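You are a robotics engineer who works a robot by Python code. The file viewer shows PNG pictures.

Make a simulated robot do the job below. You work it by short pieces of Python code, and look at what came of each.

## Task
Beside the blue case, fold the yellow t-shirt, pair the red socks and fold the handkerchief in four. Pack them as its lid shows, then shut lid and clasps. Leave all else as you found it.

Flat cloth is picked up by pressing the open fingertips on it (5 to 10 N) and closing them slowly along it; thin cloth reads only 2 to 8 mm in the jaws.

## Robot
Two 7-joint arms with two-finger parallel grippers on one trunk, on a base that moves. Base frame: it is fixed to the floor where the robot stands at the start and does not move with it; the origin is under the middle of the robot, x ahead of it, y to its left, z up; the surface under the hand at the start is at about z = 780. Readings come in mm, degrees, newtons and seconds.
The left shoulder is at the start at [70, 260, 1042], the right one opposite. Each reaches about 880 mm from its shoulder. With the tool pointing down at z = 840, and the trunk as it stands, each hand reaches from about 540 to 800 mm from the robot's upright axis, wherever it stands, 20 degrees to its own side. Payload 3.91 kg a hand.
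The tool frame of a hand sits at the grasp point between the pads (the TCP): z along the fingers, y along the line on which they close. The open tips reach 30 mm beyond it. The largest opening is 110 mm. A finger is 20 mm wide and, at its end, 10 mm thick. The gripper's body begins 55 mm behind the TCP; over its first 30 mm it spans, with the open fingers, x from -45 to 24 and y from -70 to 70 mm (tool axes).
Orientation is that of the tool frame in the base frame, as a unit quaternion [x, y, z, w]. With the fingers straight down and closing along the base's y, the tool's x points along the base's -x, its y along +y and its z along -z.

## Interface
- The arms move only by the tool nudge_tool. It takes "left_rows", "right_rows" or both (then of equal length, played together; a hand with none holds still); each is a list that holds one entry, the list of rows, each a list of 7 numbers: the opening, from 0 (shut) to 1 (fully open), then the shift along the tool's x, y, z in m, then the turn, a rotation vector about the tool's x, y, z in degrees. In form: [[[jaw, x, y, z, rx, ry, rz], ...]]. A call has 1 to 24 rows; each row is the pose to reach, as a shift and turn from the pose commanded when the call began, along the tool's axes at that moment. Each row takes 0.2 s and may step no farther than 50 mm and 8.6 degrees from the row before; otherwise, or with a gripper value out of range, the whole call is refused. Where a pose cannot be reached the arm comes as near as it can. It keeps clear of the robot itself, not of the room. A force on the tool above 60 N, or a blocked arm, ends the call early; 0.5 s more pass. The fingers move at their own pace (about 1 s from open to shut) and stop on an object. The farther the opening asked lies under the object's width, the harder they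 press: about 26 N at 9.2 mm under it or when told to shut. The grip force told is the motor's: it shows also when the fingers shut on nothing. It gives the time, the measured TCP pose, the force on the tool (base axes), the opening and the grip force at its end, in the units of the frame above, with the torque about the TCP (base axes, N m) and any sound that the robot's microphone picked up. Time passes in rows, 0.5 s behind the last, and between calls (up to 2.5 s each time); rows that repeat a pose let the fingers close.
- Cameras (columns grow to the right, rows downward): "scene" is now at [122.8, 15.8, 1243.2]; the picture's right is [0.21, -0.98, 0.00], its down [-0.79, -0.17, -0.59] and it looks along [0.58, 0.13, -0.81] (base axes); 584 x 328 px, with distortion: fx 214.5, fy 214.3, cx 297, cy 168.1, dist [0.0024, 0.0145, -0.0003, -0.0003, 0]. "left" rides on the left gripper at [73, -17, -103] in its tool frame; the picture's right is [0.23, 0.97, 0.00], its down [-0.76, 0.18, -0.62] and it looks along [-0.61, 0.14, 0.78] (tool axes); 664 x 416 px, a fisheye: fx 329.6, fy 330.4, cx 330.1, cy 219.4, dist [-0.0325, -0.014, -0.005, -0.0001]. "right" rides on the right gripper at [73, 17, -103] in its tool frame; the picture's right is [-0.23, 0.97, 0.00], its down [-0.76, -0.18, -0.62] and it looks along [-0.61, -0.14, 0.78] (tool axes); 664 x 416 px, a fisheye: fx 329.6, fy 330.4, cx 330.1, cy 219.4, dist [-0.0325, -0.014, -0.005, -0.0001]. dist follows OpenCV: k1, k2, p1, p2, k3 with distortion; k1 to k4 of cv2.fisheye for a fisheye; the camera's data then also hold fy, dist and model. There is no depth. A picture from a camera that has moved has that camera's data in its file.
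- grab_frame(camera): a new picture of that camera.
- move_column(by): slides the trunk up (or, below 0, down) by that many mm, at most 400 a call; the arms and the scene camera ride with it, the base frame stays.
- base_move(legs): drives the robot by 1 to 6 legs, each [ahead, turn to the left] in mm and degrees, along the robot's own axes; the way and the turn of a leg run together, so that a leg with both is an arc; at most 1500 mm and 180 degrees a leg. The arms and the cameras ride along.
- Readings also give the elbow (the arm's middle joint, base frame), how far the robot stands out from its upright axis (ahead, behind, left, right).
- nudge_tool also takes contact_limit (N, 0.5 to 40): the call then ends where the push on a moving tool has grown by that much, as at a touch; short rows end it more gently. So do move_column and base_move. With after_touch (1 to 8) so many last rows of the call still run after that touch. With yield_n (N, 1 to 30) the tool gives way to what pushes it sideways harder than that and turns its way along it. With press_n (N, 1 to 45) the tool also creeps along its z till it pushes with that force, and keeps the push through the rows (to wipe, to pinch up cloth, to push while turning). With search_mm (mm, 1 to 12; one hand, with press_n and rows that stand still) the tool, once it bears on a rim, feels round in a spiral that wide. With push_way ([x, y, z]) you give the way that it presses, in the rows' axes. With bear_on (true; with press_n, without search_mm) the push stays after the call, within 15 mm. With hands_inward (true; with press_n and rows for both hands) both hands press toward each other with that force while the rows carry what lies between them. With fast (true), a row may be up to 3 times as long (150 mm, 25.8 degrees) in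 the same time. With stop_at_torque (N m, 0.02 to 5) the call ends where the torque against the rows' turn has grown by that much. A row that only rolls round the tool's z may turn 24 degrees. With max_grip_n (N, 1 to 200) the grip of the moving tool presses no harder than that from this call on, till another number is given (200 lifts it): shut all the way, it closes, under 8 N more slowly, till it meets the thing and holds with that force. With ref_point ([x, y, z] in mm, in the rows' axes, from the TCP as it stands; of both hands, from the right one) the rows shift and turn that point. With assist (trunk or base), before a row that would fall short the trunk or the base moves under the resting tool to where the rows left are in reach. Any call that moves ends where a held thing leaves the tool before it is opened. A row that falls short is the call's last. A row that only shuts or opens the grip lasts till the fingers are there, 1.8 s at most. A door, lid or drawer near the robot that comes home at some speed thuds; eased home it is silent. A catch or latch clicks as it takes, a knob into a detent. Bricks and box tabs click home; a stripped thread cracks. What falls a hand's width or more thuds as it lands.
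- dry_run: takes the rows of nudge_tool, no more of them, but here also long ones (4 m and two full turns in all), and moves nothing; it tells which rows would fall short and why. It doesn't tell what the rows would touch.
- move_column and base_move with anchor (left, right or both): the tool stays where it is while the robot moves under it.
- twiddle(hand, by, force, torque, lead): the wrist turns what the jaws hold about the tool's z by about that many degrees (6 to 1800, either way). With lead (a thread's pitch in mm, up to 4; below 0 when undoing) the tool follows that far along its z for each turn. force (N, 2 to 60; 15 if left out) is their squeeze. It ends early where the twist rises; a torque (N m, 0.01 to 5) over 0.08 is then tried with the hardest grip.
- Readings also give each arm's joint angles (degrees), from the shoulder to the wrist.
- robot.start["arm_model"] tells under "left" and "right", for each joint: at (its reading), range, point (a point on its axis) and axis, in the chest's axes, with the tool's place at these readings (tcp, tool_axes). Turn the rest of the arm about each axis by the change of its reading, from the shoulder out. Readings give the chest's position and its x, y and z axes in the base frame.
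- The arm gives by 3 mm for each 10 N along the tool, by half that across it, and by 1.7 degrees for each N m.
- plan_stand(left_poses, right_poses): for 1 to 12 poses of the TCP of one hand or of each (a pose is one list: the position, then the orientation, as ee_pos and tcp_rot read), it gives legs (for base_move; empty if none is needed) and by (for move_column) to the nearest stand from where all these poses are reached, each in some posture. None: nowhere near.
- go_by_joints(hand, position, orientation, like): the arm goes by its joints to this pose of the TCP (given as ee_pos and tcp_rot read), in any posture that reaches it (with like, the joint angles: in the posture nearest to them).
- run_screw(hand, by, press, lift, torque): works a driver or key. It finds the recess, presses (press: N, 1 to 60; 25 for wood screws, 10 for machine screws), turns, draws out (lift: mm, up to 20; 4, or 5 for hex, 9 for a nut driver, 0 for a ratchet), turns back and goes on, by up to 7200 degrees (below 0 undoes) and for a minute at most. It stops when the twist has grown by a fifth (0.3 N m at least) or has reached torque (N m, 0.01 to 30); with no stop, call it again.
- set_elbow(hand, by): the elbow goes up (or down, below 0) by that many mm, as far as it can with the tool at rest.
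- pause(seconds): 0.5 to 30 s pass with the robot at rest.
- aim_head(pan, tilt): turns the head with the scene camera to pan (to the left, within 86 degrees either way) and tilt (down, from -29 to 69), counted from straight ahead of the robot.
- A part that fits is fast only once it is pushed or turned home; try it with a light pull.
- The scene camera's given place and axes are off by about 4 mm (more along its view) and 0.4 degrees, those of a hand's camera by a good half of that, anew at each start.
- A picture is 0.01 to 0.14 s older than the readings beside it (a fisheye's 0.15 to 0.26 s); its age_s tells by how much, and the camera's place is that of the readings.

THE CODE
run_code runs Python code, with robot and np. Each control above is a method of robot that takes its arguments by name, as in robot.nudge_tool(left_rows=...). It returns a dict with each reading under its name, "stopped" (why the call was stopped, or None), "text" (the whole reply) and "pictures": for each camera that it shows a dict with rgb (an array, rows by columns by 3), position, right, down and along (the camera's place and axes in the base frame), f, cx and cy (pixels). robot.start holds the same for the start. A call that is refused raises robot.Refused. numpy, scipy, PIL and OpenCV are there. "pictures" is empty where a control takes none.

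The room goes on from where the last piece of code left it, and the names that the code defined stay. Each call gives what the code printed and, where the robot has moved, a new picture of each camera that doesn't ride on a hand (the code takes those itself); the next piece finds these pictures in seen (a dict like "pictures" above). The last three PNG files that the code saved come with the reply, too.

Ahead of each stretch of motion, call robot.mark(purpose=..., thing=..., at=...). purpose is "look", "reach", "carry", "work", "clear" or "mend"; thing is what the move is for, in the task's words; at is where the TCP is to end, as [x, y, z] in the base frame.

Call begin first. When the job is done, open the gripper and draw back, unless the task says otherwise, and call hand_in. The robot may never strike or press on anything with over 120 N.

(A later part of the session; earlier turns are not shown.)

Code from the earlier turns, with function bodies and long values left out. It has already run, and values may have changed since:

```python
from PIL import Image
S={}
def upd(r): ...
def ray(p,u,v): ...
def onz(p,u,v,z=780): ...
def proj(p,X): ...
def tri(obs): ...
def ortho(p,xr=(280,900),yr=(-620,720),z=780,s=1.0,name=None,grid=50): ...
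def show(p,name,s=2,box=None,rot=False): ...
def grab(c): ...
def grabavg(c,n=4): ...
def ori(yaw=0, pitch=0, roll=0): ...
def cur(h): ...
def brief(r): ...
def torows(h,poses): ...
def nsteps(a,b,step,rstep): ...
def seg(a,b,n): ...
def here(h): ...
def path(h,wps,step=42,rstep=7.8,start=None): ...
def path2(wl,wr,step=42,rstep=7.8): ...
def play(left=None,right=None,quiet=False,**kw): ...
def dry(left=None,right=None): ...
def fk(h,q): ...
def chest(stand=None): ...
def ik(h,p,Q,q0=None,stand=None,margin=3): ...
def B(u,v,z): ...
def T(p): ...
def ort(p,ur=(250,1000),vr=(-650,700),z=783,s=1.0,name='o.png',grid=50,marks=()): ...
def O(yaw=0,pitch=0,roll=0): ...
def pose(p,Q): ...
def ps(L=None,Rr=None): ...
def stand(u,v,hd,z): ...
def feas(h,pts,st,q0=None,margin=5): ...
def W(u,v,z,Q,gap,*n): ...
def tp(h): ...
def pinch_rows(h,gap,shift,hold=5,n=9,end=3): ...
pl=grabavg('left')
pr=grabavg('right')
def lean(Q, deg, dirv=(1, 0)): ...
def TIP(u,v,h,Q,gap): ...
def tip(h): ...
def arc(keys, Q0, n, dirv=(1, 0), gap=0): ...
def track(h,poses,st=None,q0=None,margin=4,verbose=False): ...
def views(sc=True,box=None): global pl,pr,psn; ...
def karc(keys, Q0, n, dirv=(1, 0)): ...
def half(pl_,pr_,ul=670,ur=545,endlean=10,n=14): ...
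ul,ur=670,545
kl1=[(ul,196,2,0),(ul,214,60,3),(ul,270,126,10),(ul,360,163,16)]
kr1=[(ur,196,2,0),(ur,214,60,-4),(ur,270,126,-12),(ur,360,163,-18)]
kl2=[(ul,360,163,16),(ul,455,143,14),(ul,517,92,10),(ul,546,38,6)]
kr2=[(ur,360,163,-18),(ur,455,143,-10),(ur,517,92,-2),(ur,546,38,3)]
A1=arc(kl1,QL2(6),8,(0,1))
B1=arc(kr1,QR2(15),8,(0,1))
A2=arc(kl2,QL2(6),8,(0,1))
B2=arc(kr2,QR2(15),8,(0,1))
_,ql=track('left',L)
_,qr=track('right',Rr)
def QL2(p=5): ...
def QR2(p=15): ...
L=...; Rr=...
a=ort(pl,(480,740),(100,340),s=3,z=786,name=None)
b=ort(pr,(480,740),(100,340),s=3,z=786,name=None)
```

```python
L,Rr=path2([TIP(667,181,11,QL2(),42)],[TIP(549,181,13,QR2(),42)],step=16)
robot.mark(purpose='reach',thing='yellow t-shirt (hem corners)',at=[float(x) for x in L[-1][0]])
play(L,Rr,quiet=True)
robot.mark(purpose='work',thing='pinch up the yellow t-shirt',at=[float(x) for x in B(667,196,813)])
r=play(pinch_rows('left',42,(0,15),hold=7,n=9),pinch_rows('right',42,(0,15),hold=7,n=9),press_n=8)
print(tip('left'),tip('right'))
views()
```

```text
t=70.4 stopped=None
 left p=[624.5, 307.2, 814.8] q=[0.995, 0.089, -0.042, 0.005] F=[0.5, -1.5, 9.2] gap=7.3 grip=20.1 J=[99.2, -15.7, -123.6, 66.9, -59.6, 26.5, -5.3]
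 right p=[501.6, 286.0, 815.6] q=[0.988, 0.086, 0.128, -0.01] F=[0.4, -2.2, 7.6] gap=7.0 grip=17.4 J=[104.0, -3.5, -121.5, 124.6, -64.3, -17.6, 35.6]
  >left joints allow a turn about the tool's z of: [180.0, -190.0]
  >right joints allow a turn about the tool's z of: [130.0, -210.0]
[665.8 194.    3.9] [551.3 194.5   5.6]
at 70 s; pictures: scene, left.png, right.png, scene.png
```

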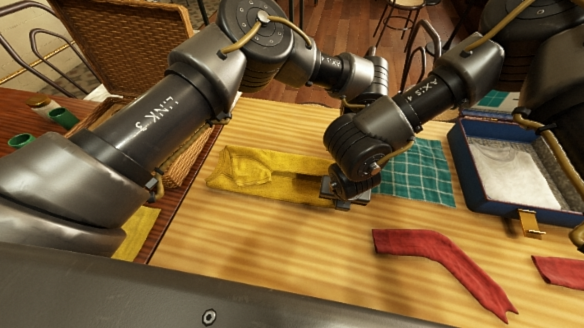

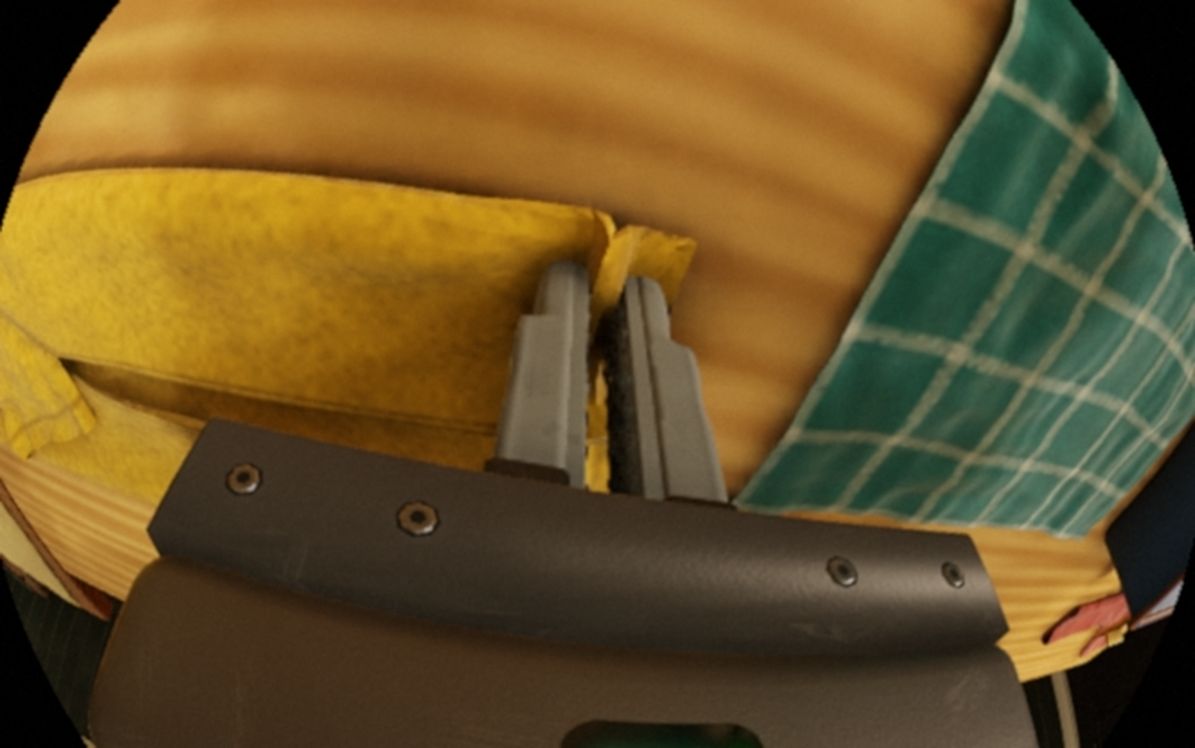

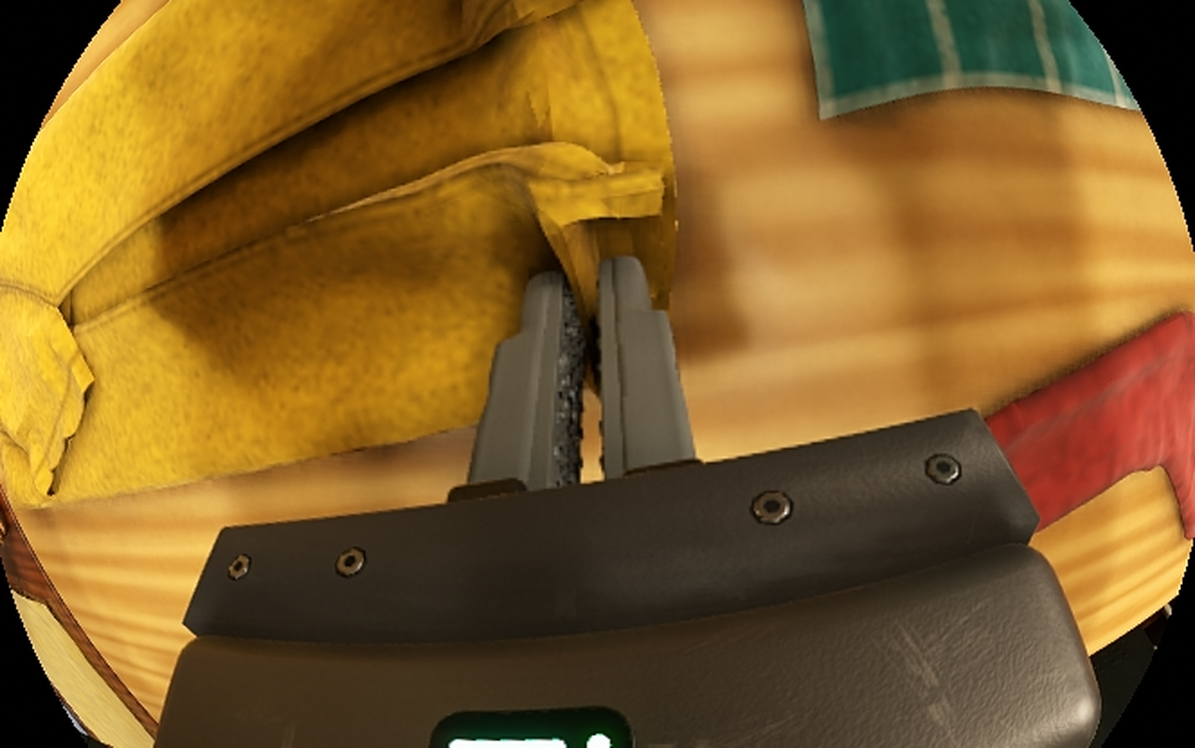

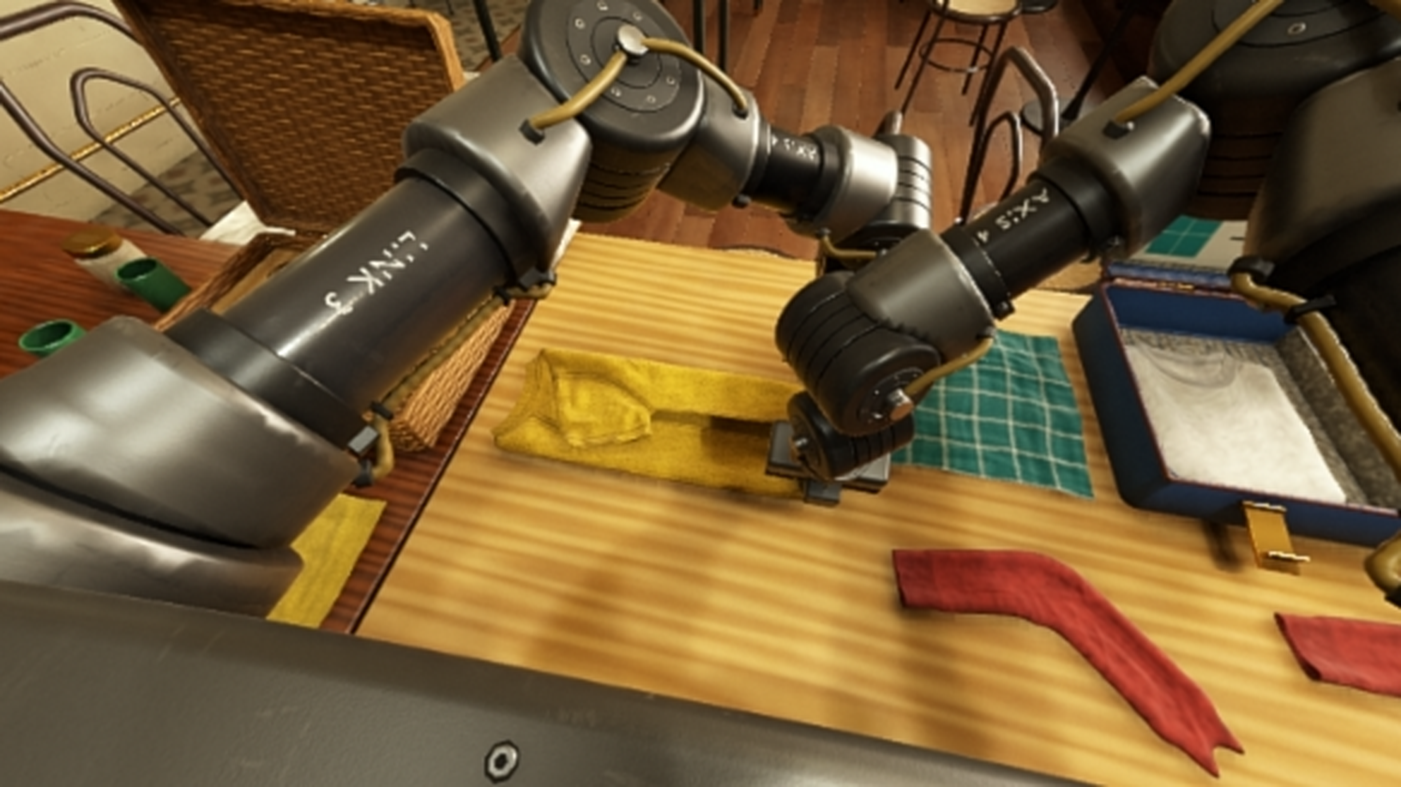

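```python
ul,ur=665,550
kl1=[(ul,194,4,0),(ul,214,62,3),(ul,276,130,10),(ul,375,165,16)]
kr1=[(ur,194,6,0),(ur,214,62,-4),(ur,276,130,-11),(ur,375,165,-16)]
A1=arc(kl1,QL2(4),10,(0,1));B1=arc(kr1,QR2(16),10,(0,1))
dry(A1,B1)
robot.mark(purpose='work',thing='fold the yellow t-shirt in half',at=[float(x) for x in A1[-1][0]])
r=play(A1,B1)
if not r['stopped'] and min(r['left_finger_gap'],r['right_finger_gap'])>4:
    r=upd(robot.base_move(legs=[[0,28]],anchor='both'));brief(r)
print(T([*S['robot x, y, heading'][:2],0]),S['robot x, y, heading'],tip('left'),tip('right'))
views()
```

```text
every row is in reach
t=72.9 stopped=None
 left p=[591.0, 496.0, 970.8] q=[0.986, 0.08, -0.022, 0.142] F=[-0.4, -0.2, -0.4] gap=6.8 grip=18.5 J=[115.4, 24.8, -114.1, 99.6, -57.6, 28.6, -12.6]
 right p=[469.3, 458.8, 971.3] q=[0.979, 0.064, 0.13, -0.146] F=[0.0, -0.1, -0.3] gap=6.8 grip=16.6 J=[119.0, -11.5, -100.9, 111.3, -61.3, -2.1, 39.0]
  >left joints allow a turn about the tool's z of: [170.0, -190.0]
  >right joints allow a turn about the tool's z of: [130.0, -210.0]
t=78.1 stopped=None
 left p=[591.9, 493.9, 970.7] q=[0.986, 0.081, -0.026, 0.142] F=[-0.2, -0.2, 0.0] gap=6.8 grip=18.4 J=[113.1, -19.1, -119.6, 57.1, -55.4, 51.4, -32.3]
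 right p=[470.5, 456.4, 971.0] q=[0.979, 0.063, 0.128, -0.149] F=[-0.2, 0.1, -0.2] gap=6.6 grip=16.5 J=[122.7, 9.8, -107.1, 138.6, -67.8, -7.4, 69.0]
[141.8 241.    0. ] [97.8, 262.0, 39.2] [666.4 375.4 161. ] [551.1 375.6 162.3]
at 78 s; pictures: scene, left.png, right.png, scene.png
```

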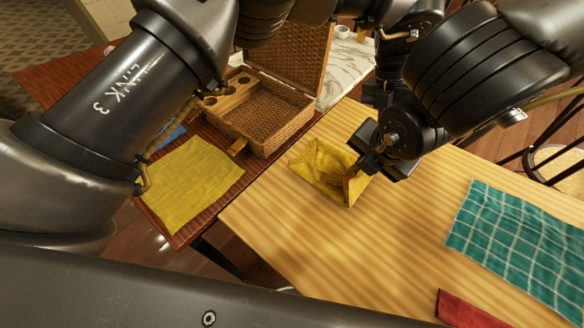

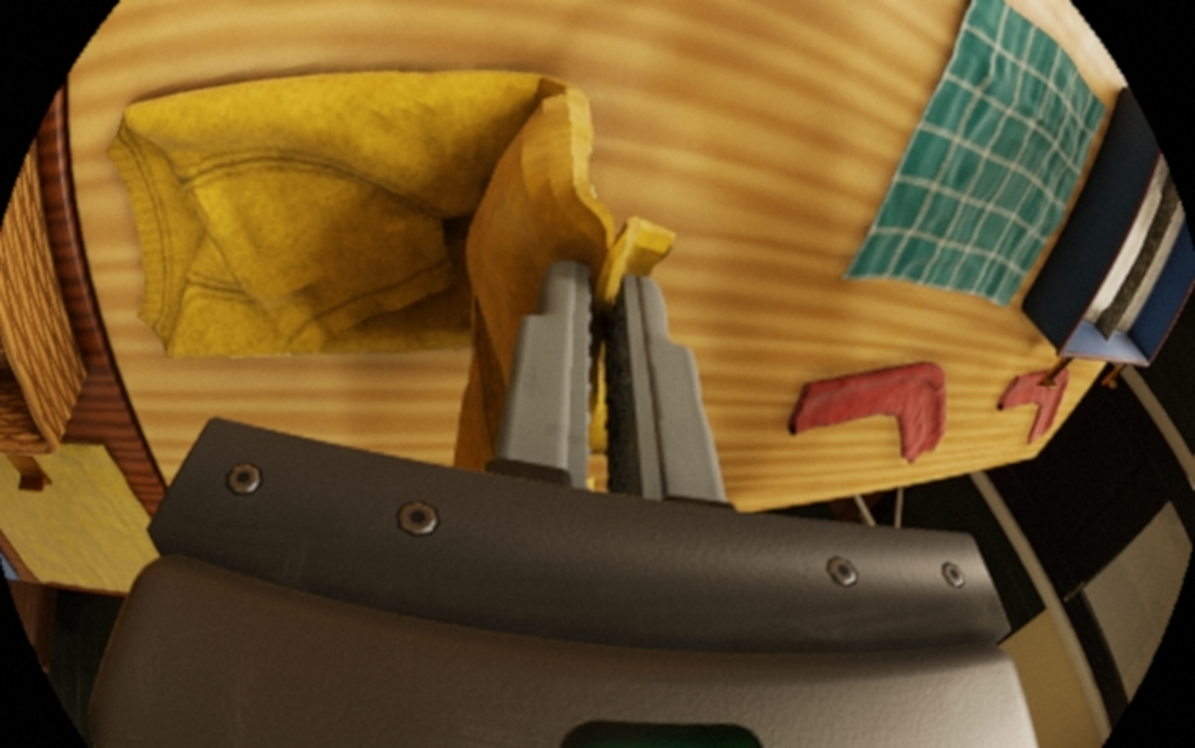

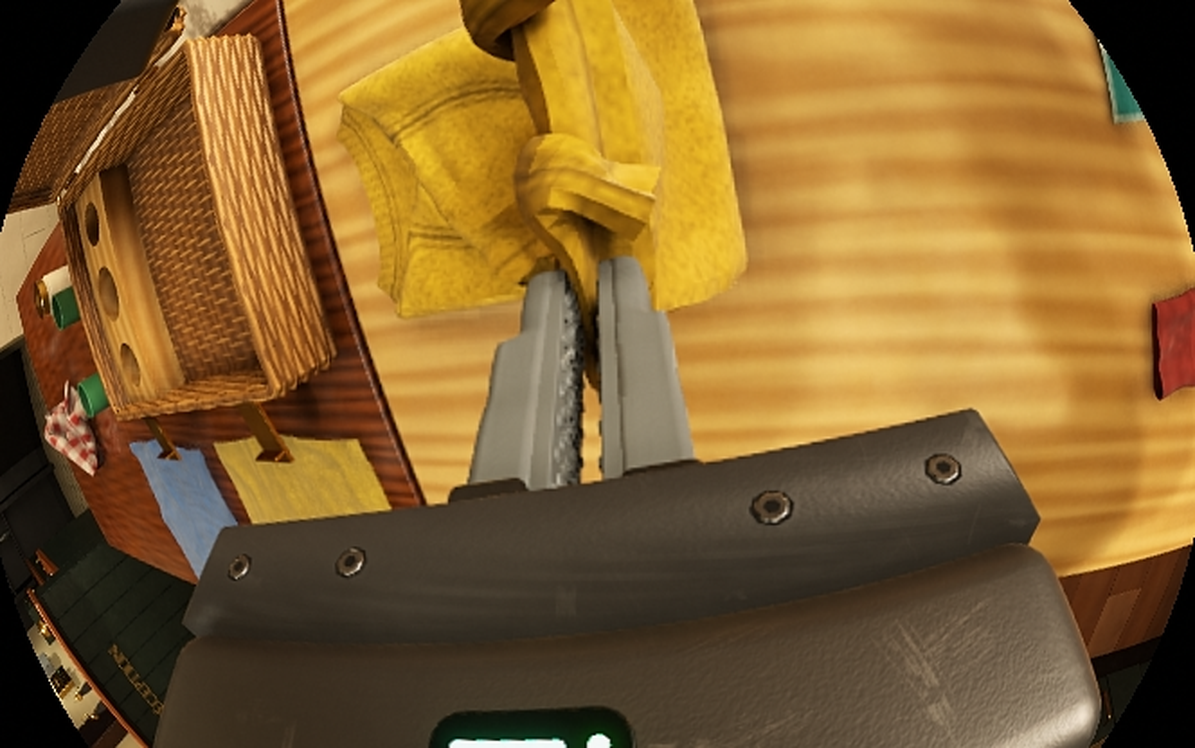

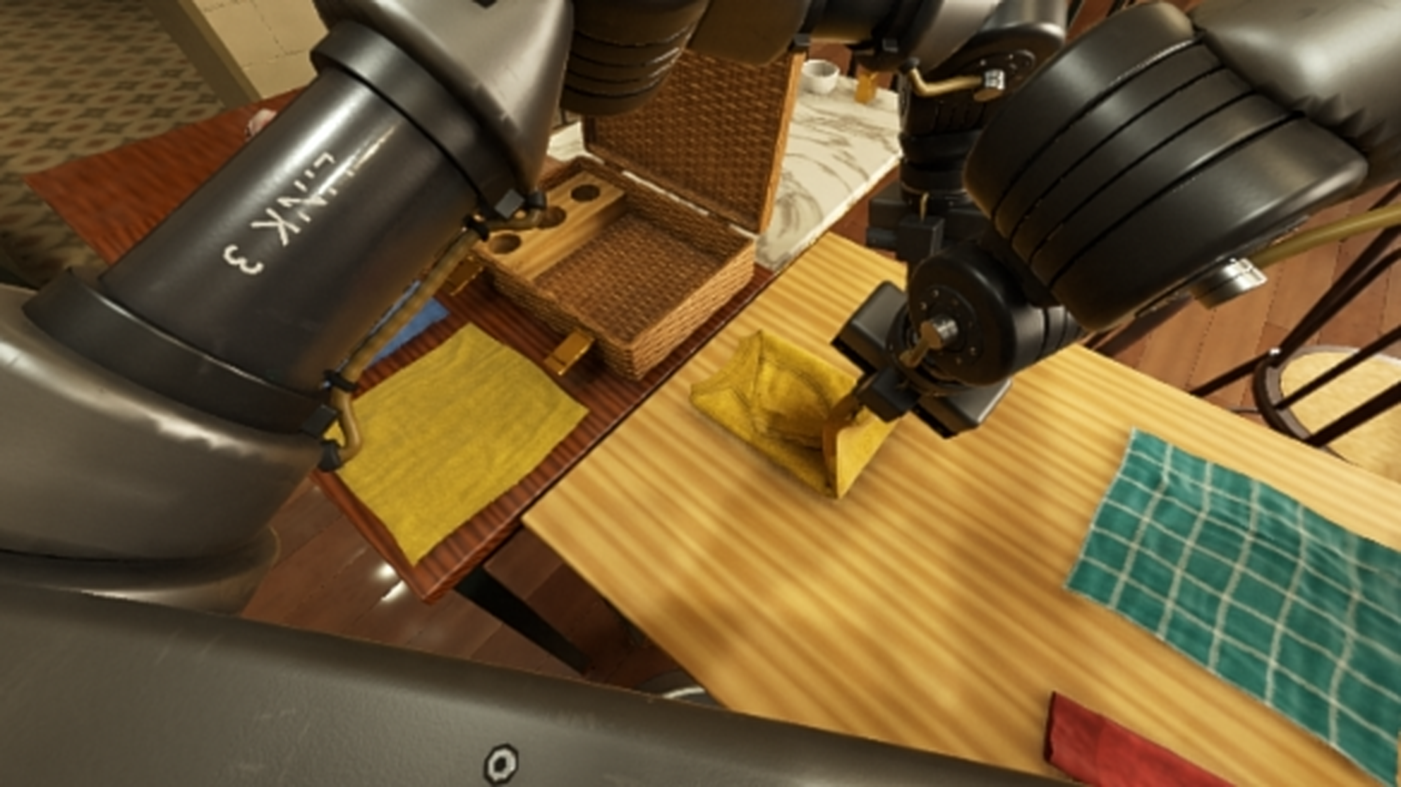

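```python
ort(pl,(480,740),(330,660),s=3,z=786,name='a.png')
ul,ur=660,545
kl2=[(666,375,162,16),(663,455,146,15),(ul,514,96,13),(ul,538,38,12)]
kr2=[(551,375,162,-16),(548,455,146,-8),(ur,514,96,-1),(ur,538,38,3)]
A2=arc(kl2,QL2(4),11,(0,1));B2=arc(kr2,QR2(16),11,(0,1))
r=dry(A2,B2)
if 'every row is in reach' in r['text']:
    robot.mark(purpose='work',thing='fold the yellow t-shirt in half',at=[float(x) for x in A2[-1][0]])
    play(A2,B2);print(tip('left'),tip('right'));views(box=(220,100,420,240))
```

```text
every row is in reach
t=81.0 stopped=None
 left p=[557.4, 651.3, 848.9] q=[0.99, 0.082, -0.025, 0.108] F=[-0.2, -0.2, 0.1] gap=6.8 grip=17.9 J=[102.0, -7.3, -131.9, 58.4, -49.8, 43.3, -44.5]
 right p=[434.7, 623.9, 847.7] q=[0.986, 0.09, 0.141, 0.011] F=[-0.1, -0.4, 0.1] gap=6.5 grip=15.6 J=[106.3, -22.2, -120.3, 82.1, -68.8, 9.9, 41.7]
  >left joints allow a turn about the tool's z of: [140.0, 0.0]
  >right joints allow a turn about the tool's z of: [0.0, -210.0]
[660.  538.3  38.6] [544.7 537.6  37.9]
at 82 s; pictures: scene, left.png, right.png, scene.png
```

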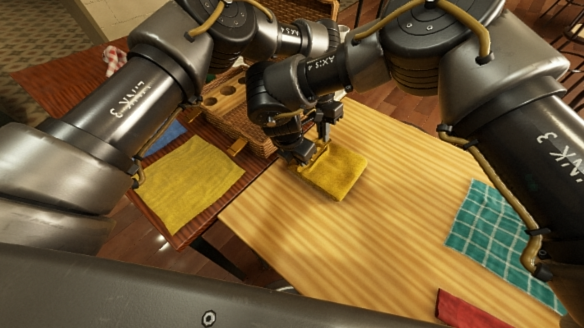

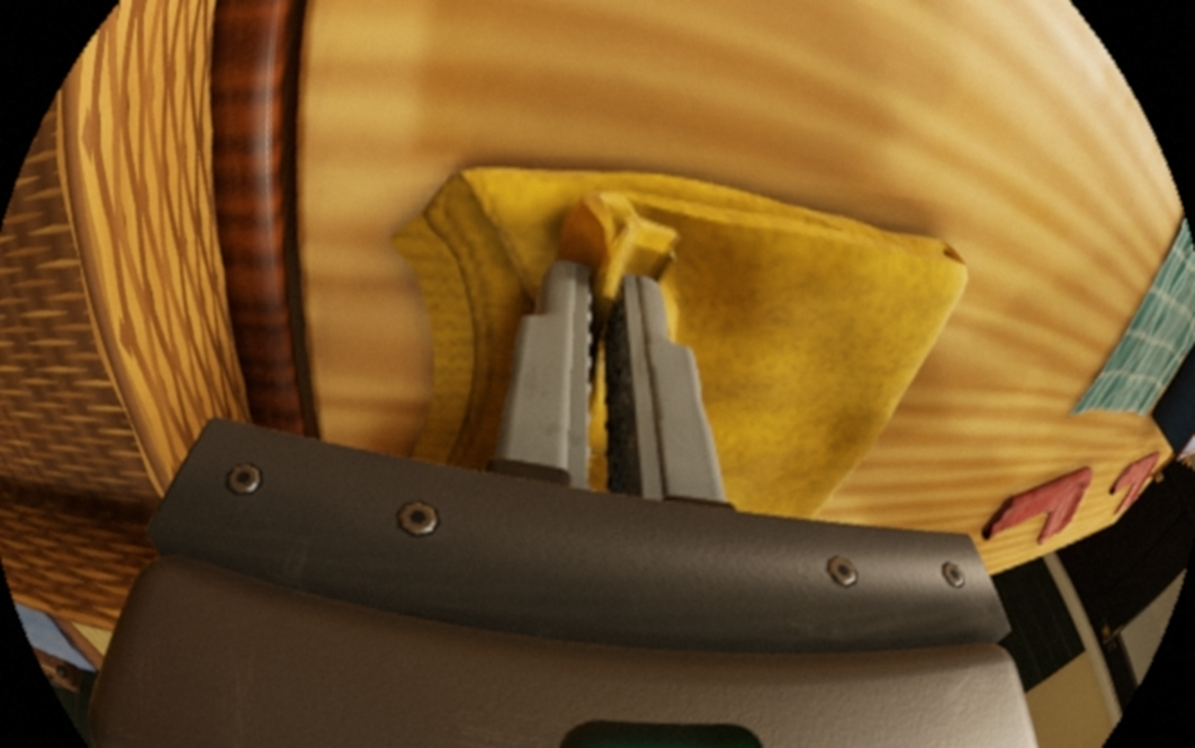

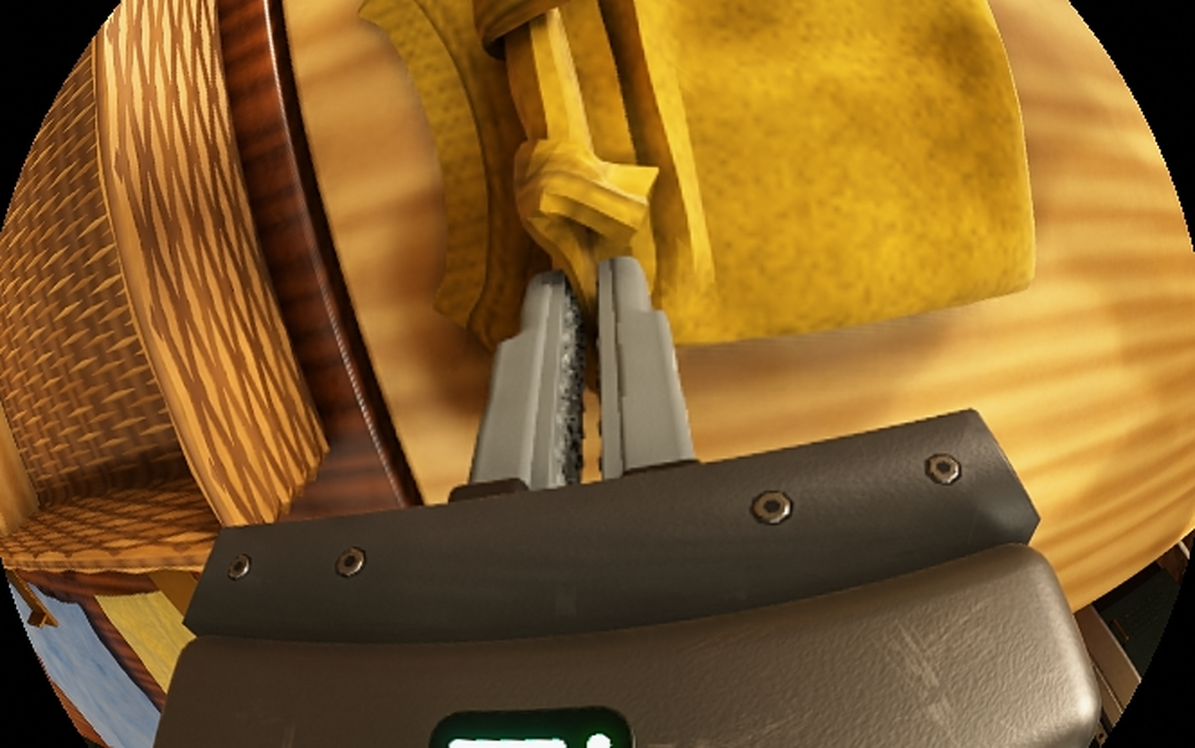

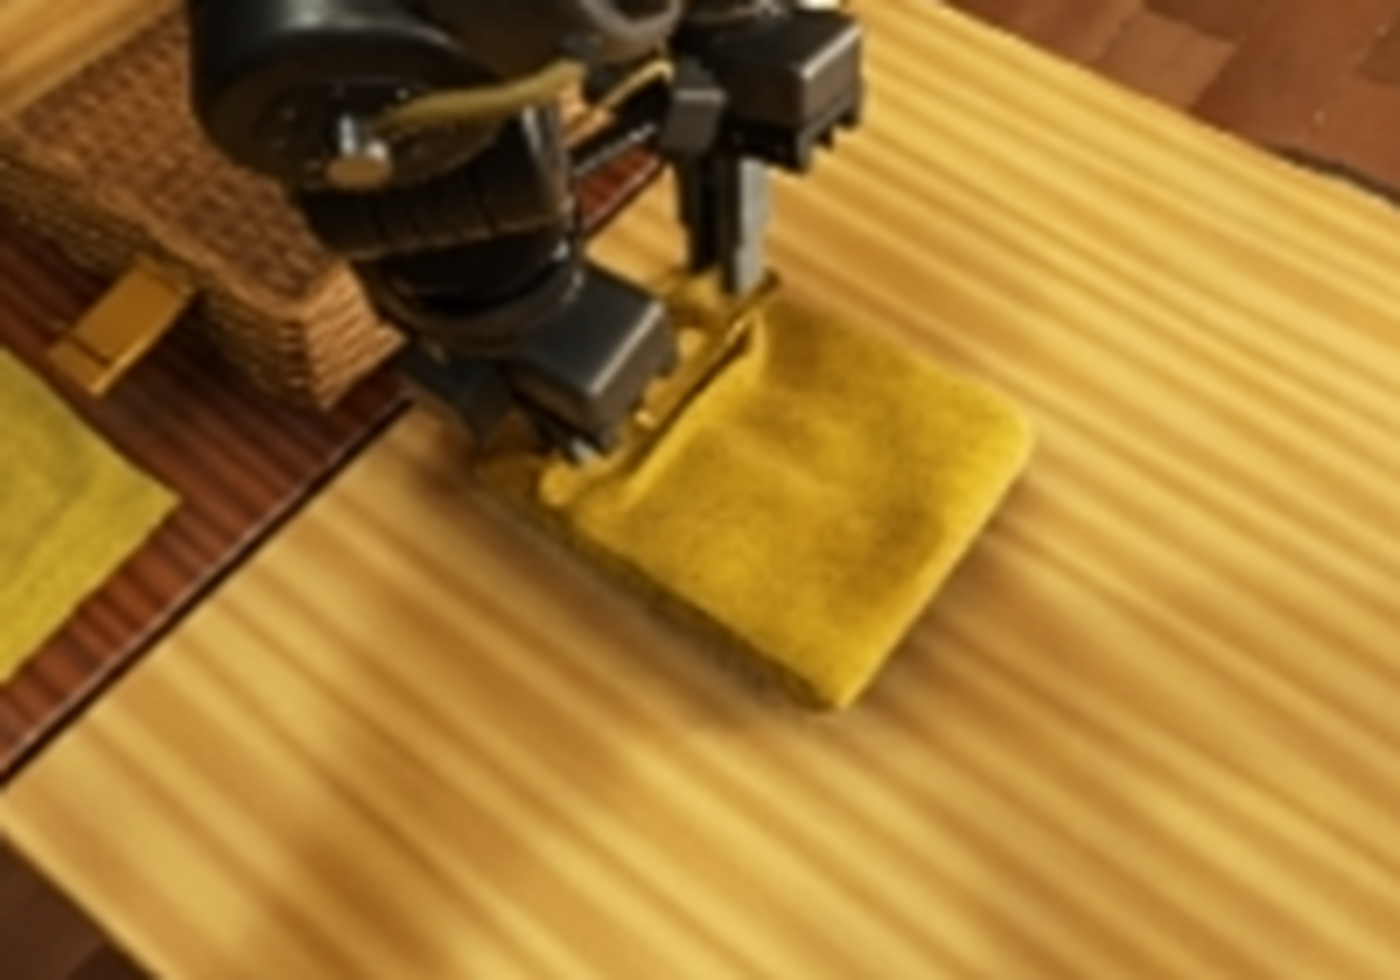

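```python
a=ort(pl,(480,740),(330,660),s=2.2,z=790,name=None);b=ort(pr,(480,740),(330,660),s=2.2,z=790,name=None)
c=ort(psn,(480,740),(330,660),s=2.2,z=790,name=None);d=ort(pl,(480,740),(330,660),s=2.2,z=783,name=None)
Image.fromarray(np.vstack([np.hstack([a,b]),np.hstack([c,d])])).save('a.png')
for nm,o in [('fold far',[(pl,965/1.8,268/1.8),(psn,220+1030/7,100+435/7)]),('fold near',[(pr,1033/1.8,280/1.8),(psn,220+843/7,100+703/7)])]:
    X,e=tri(o);print(nm,T(X),e)
```

```text
fold far [684.6 392.1 802.2] [array([ 0.1, -0. ]), array([-0.,  0.])]
fold near [522.5 385.1 802.1] [array([-0.2,  0.2]), array([ 0.1, -0. ])]
at 82 s; pictures: a.png
```

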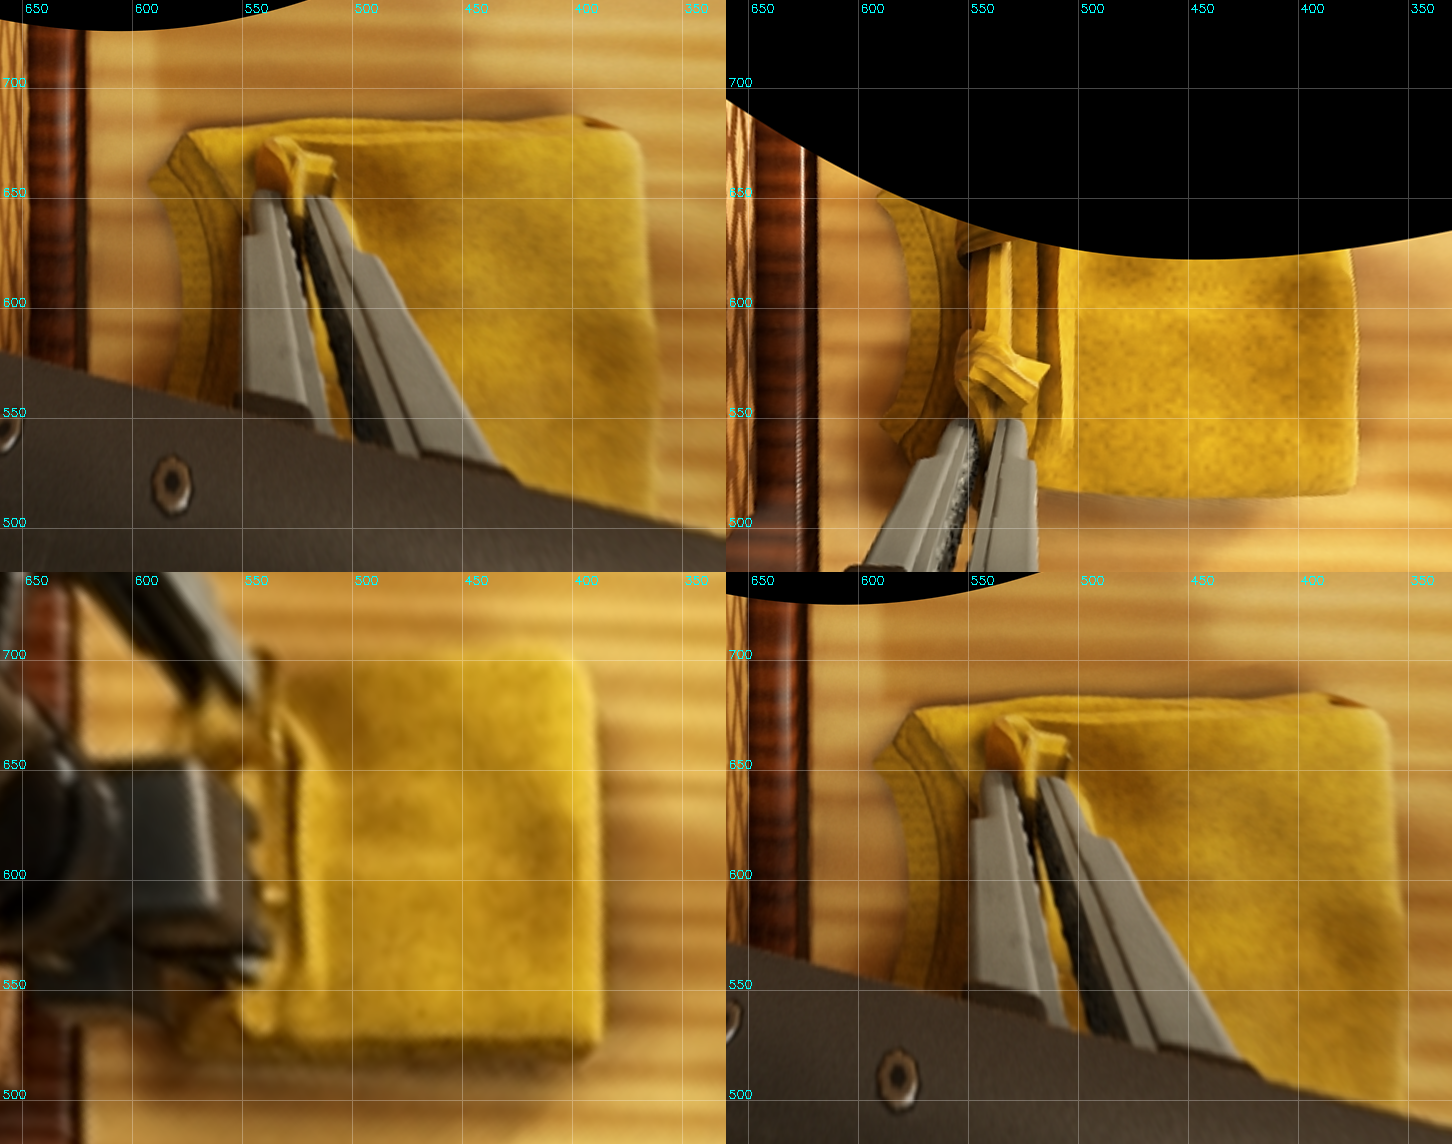

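```python
kl=[(660,538,38,12,0,0),(661,540,37,6,0,22),(662,548,31,-4,0,32),(663,568,27,-10,0,32),(663,592,26,-15,0,30),(666,603,42,-17,0,30),(670,590,90,-14,0,30),(680,520,150,0,0,30)]
kr=[(545,538,38,3,0,0),(544,540,37,-2,0,22),(543,548,32,-8,0,32),(542,568,29,-14,0,32),(541,592,28,-20,0,30),(540,603,44,-22,0,30),(535,580,90,-20,0,30),(520,450,150,-6,0,30)]
L=karc(kl,QL2(6),24,(0,1));Rr=karc(kr,QR2(16),24,(0,1))
r=dry(L,Rr)
```

```text
left hand would fall short: row 3, 4, 5, 6, 7, 8, 9, 10, 11, 12, 13, 14, 15, 16 (row 3: the arm would meet the other arm; short by 2.0 mm and 4.0 degrees; another posture of the arm reaches the last pose; with assist the robot looks for a place from which the rows are in reach)
right hand would fall short: row 15 (row 15: the arm would meet the other arm; short by 4.0 mm and 1.0 degrees; another posture of the arm reaches the last pose; with assist the robot looks for a place from which the rows are in reach)
at 85 s; pictures: scene
```

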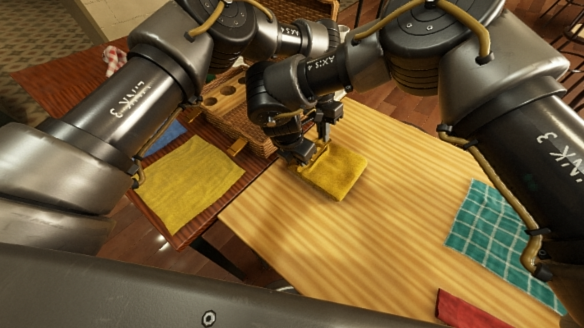

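```python
def dryok(left=None,right=None):
    a={}
    if left: a['left_rows']=[torows('left',left)]
    if right: a['right_rows']=[torows('right',right)]
    t=robot.dry_run(**a)['text']
    if 'every row is in reach' in t: return True,''
    return False,' | '.join(l[:170] for l in t.split('\n') if 'short' in l)
for pL,pR,ll in ((12,16,(6,-4,-10,-15,-17,-14)),(10,22,(6,-4,-10,-15,-17,-14)),(8,20,(10,6,2,0,-2,0)),(12,20,(10,4,-2,-6,-8,-5))):
    kl=[(660,538,38,12,0,0),(661,540,37,ll[0],0,22),(662,548,31,ll[1],0,32),(663,568,27,ll[2],0,32),(663,592,26,ll[3],0,30),(666,603,42,ll[4],0,30),(670,590,90,ll[5],0,30),(680,520,150,0,0,30)]
    L=karc(kl,QL2(pL),24,(0,1));Rr=karc(kr,QR2(pR),24,(0,1))
    print(pL,pR,ll,dryok(L,Rr))
```

```text
12 16 (6, -4, -10, -15, -17, -14) (False, 'left hand would fall short: row 1, 2, 3, 4, 5, 6, 7, 8, 9, 10, 11, 12, 13, 14, 15, 16, 17, 18, 19, 20, 21, 22, 23, 24 (row 1: the arm would meet the other arm; short by 5 | right hand would fall short: row 15 (row 15: the arm would meet the other arm; short by 4.0 mm and 1.0 degrees; another posture of the arm reaches the last pose; with ass')
10 22 (6, -4, -10, -15, -17, -14) (False, 'left hand would fall short: row 1, 2, 3, 5, 6, 7, 8, 9, 10, 11, 12, 13, 14, 15, 16, 17, 18, 19, 20, 21, 22, 23, 24 (row 1: the arm would meet the other arm; short by 3.0  | right hand would fall short: row 15 (row 15: the arm would meet the other arm; short by 4.0 mm and 1.0 degrees; another posture of the arm reaches the last pose; with ass')
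8 20 (10, 6, 2, 0, -2, 0) (False, 'left hand would fall short: row 9, 10, 11, 12, 13, 14, 15, 16 (row 9: the arm would meet the other arm; short by 4.0 mm and 1.0 degrees; no clear posture reaches the last | right hand would fall short: row 15 (row 15: the arm would meet the other arm; short by 5.0 mm and 1.0 degrees; another posture of the arm reaches the last pose; with ass')
12 20 (10, 4, -2, -6, -8, -5) (False, 'left hand would fall short: row 1, 2, 3, 4, 5, 6, 7, 8, 9, 10, 11, 12, 13, 14, 15, 16, 17, 18, 19, 20, 21, 22, 23, 24 (row 1: the arm would meet the other arm; short by 4 | right hand would fall short: row 15 (row 15: the arm would meet the other arm; short by 4.0 mm and 1.0 degrees; another posture of the arm reaches the last pose; with ass')
at 88 s; pictures: scene
```

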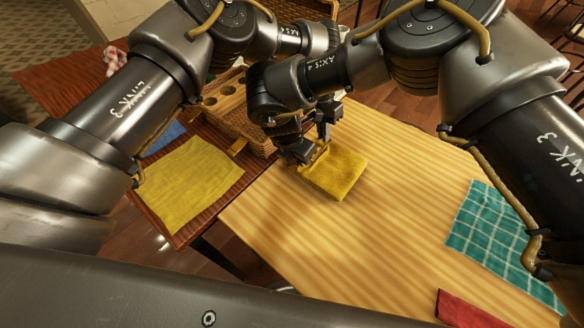

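```python
for pL,pR,ll,rl in ((4,16,(11,9,7,6,6,6),(-4,-12,-20,-26,-28,-24)),(1,18,(10,7,4,3,3,4),(-4,-12,-20,-26,-28,-24)),(1,22,(10,7,4,3,3,4),(-6,-14,-22,-30,-30,-24))):
    kl=[(660,538,38,12,0,0),(661,540,37,ll[0],0,22),(662,548,32,ll[1],0,32),(663,568,27,ll[2],0,30),(663,590,26,ll[3],0,28),(664,600,44,ll[4],0,28),(668,585,90,ll[5],0,30),(680,520,150,5,0,30)]
    kr=[(545,538,38,3,0,0),(544,540,37,rl[0],0,22),(543,548,33,rl[1],0,30),(542,568,32,rl[2],0,30),(541,590,32,rl[3],0,28),(540,598,48,rl[4],0,28),(535,565,90,rl[5],0,30),(520,450,150,-6,0,30)]
    L=karc(kl,QL2(pL),24,(0,1));Rr=karc(kr,QR2(pR),24,(0,1))
    ok=dryok(L,Rr);print(pL,pR,ll,ok)
    if ok[0]:break
```

```text
4 16 (11, 9, 7, 6, 6, 6) (True, '')
at 89 s; pictures: scene
```

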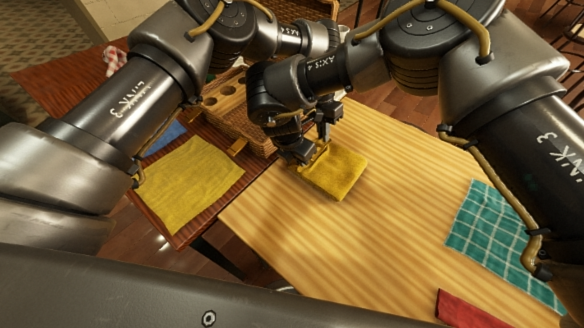

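```python
robot.mark(purpose='clear',thing='yellow t-shirt (let go and smooth the hem)',at=[float(x) for x in L[-1][0]])
play(L,Rr)
views(box=(220,100,420,240))
a=ort(pl,(480,740),(330,660),s=2.2,z=795,name=None);b=ort(pr,(480,740),(330,660),s=2.2,z=795,name=None)
Image.fromarray(np.hstack([a,b])).save('right.png')
```

```text
t=93.9 stopped=None
 left p=[581.0, 633.2, 959.6] q=[0.995, 0.089, -0.031, 0.046] F=[0.1, 0.1, -0.2] gap=28.8 grip=0.1 J=[111.8, -16.9, -132.4, 48.2, -64.7, 53.7, -51.0]
 right p=[426.4, 530.6, 960.4] q=[0.986, 0.08, 0.135, -0.061] F=[-0.2, 0.3, -0.4] gap=30.4 grip=0.1 J=[122.2, -6.2, -107.3, 117.9, -68.8, 6.5, 62.0]
  >left joints allow a turn about the tool's z of: [140.0, -30.0]
  >right joints allow a turn about the tool's z of: [110.0, -230.0]
at 94 s; pictures: scene, left.png, scene.png, right.png
```

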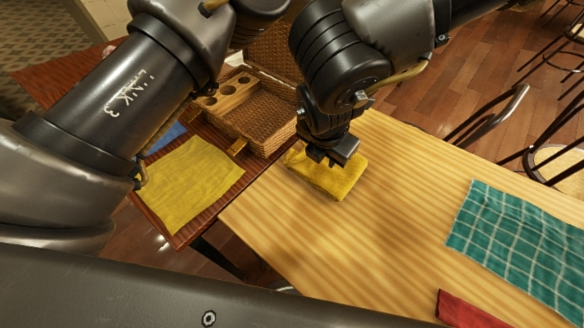

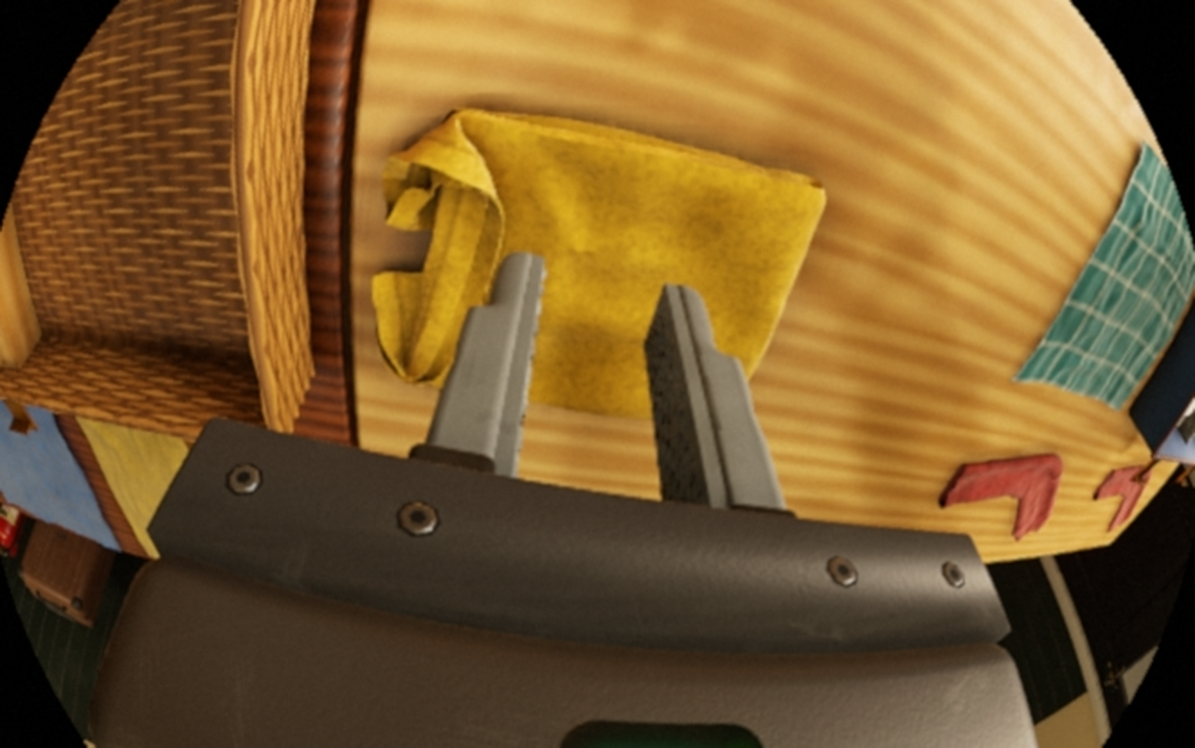

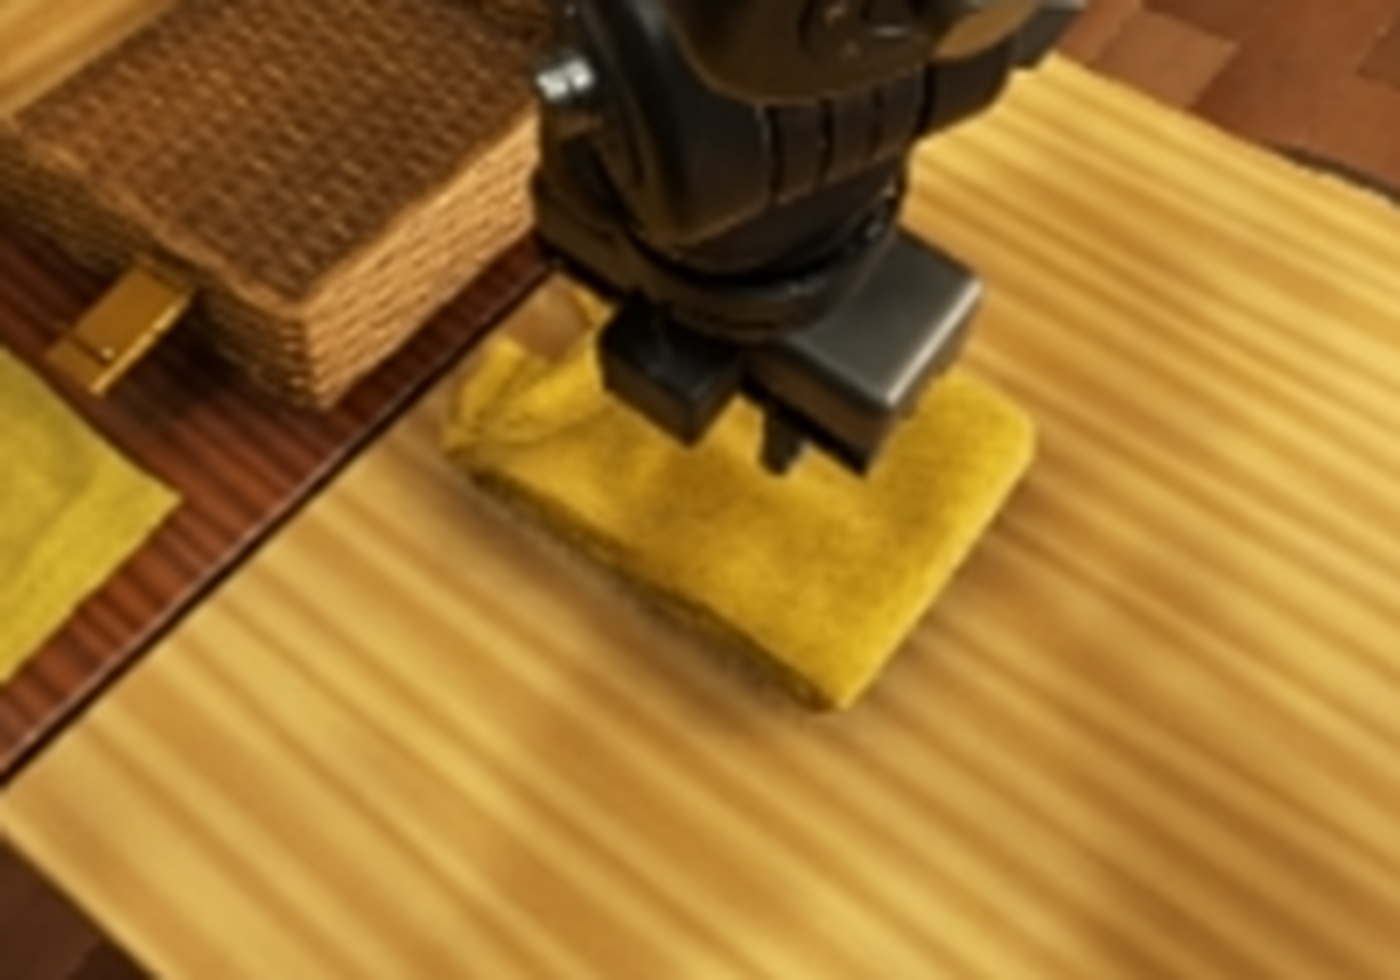

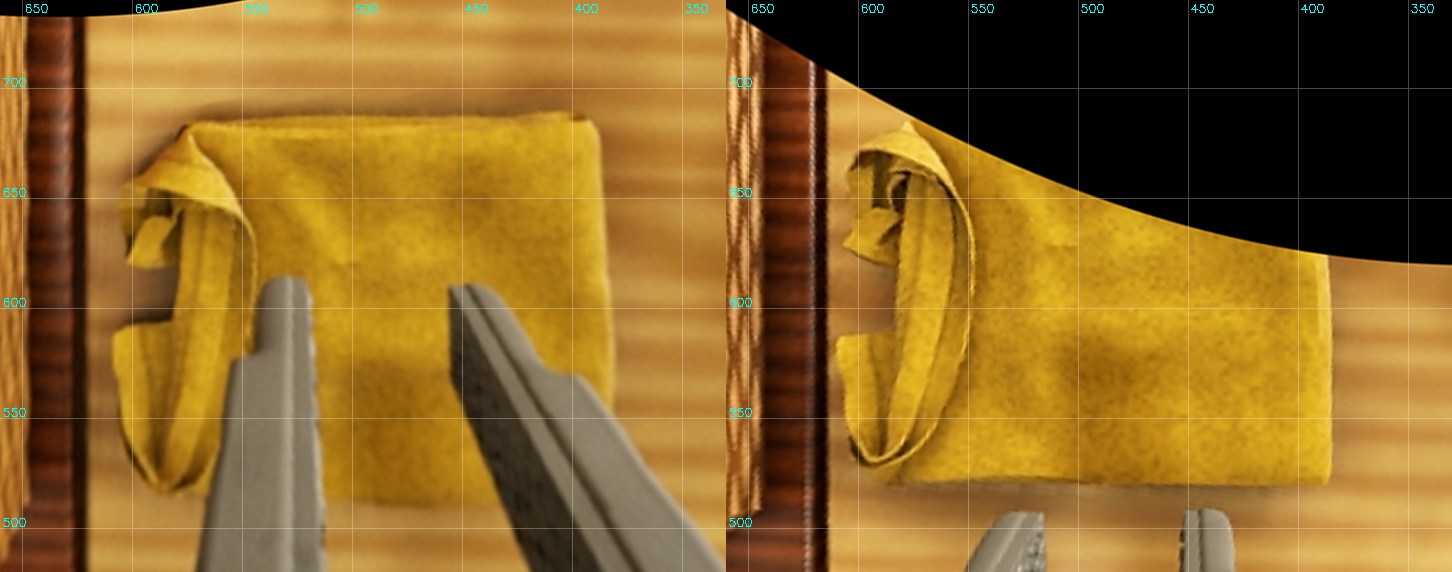

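```python
kl=[(680,520,150,5,0,29),(640,512,80,0,0,20),(622,520,28,-6,0,14),(620,545,23,-8,0,14),(620,572,19,-10,0,14),(620,596,17,-10,0,14),(622,604,45,-10,0,14),(640,560,130,0,0,20)]
kr=[(520,450,150,-6,0,30),(535,370,155,-3,-10,30),(560,310,160,0,-25,30),(575,280,165,0,-35,30),(580,270,165,0,-40,30),(580,270,165,0,-40,30),(580,270,165,0,-40,30),(580,270,165,0,-40,30)]
L=karc(kl,QL2(3),24,(0,1));Rr=karc(kr,QR2(12),24,(0,1))
ok=dryok(L,Rr);print(ok)
if ok[0]:
    robot.mark(purpose='work',thing='smooth the hem of the yellow t-shirt',at=[float(x) for x in L[17][0]])
    play(L,Rr)
    views(box=(220,100,420,240))
    ort(pl,(480,740),(330,660),s=3,z=795,name='right.png')
```

```text
(True, '')
t=99.4 stopped=None
 left p=[534.9, 662.5, 942.3] q=[0.996, 0.084, -0.029, 0.001] F=[0.0, -0.1, -0.2] gap=19.8 grip=0.0 J=[112.1, -6.5, -123.4, 66.1, -68.3, 36.4, -47.8]
 right p=[518.9, 369.5, 974.7] q=[0.961, -0.257, 0.099, 0.026] F=[-0.1, -0.1, -0.4] gap=30.4 grip=0.0 J=[127.5, 16.7, -115.4, 134.7, -68.1, 17.1, 90.5]
  >left joints allow a turn about the tool's z of: [140.0, -230.0]
  >right joints allow a turn about the tool's z of: [80.0, -260.0]
at 99 s; pictures: scene, left.png, scene.png, right.png
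```

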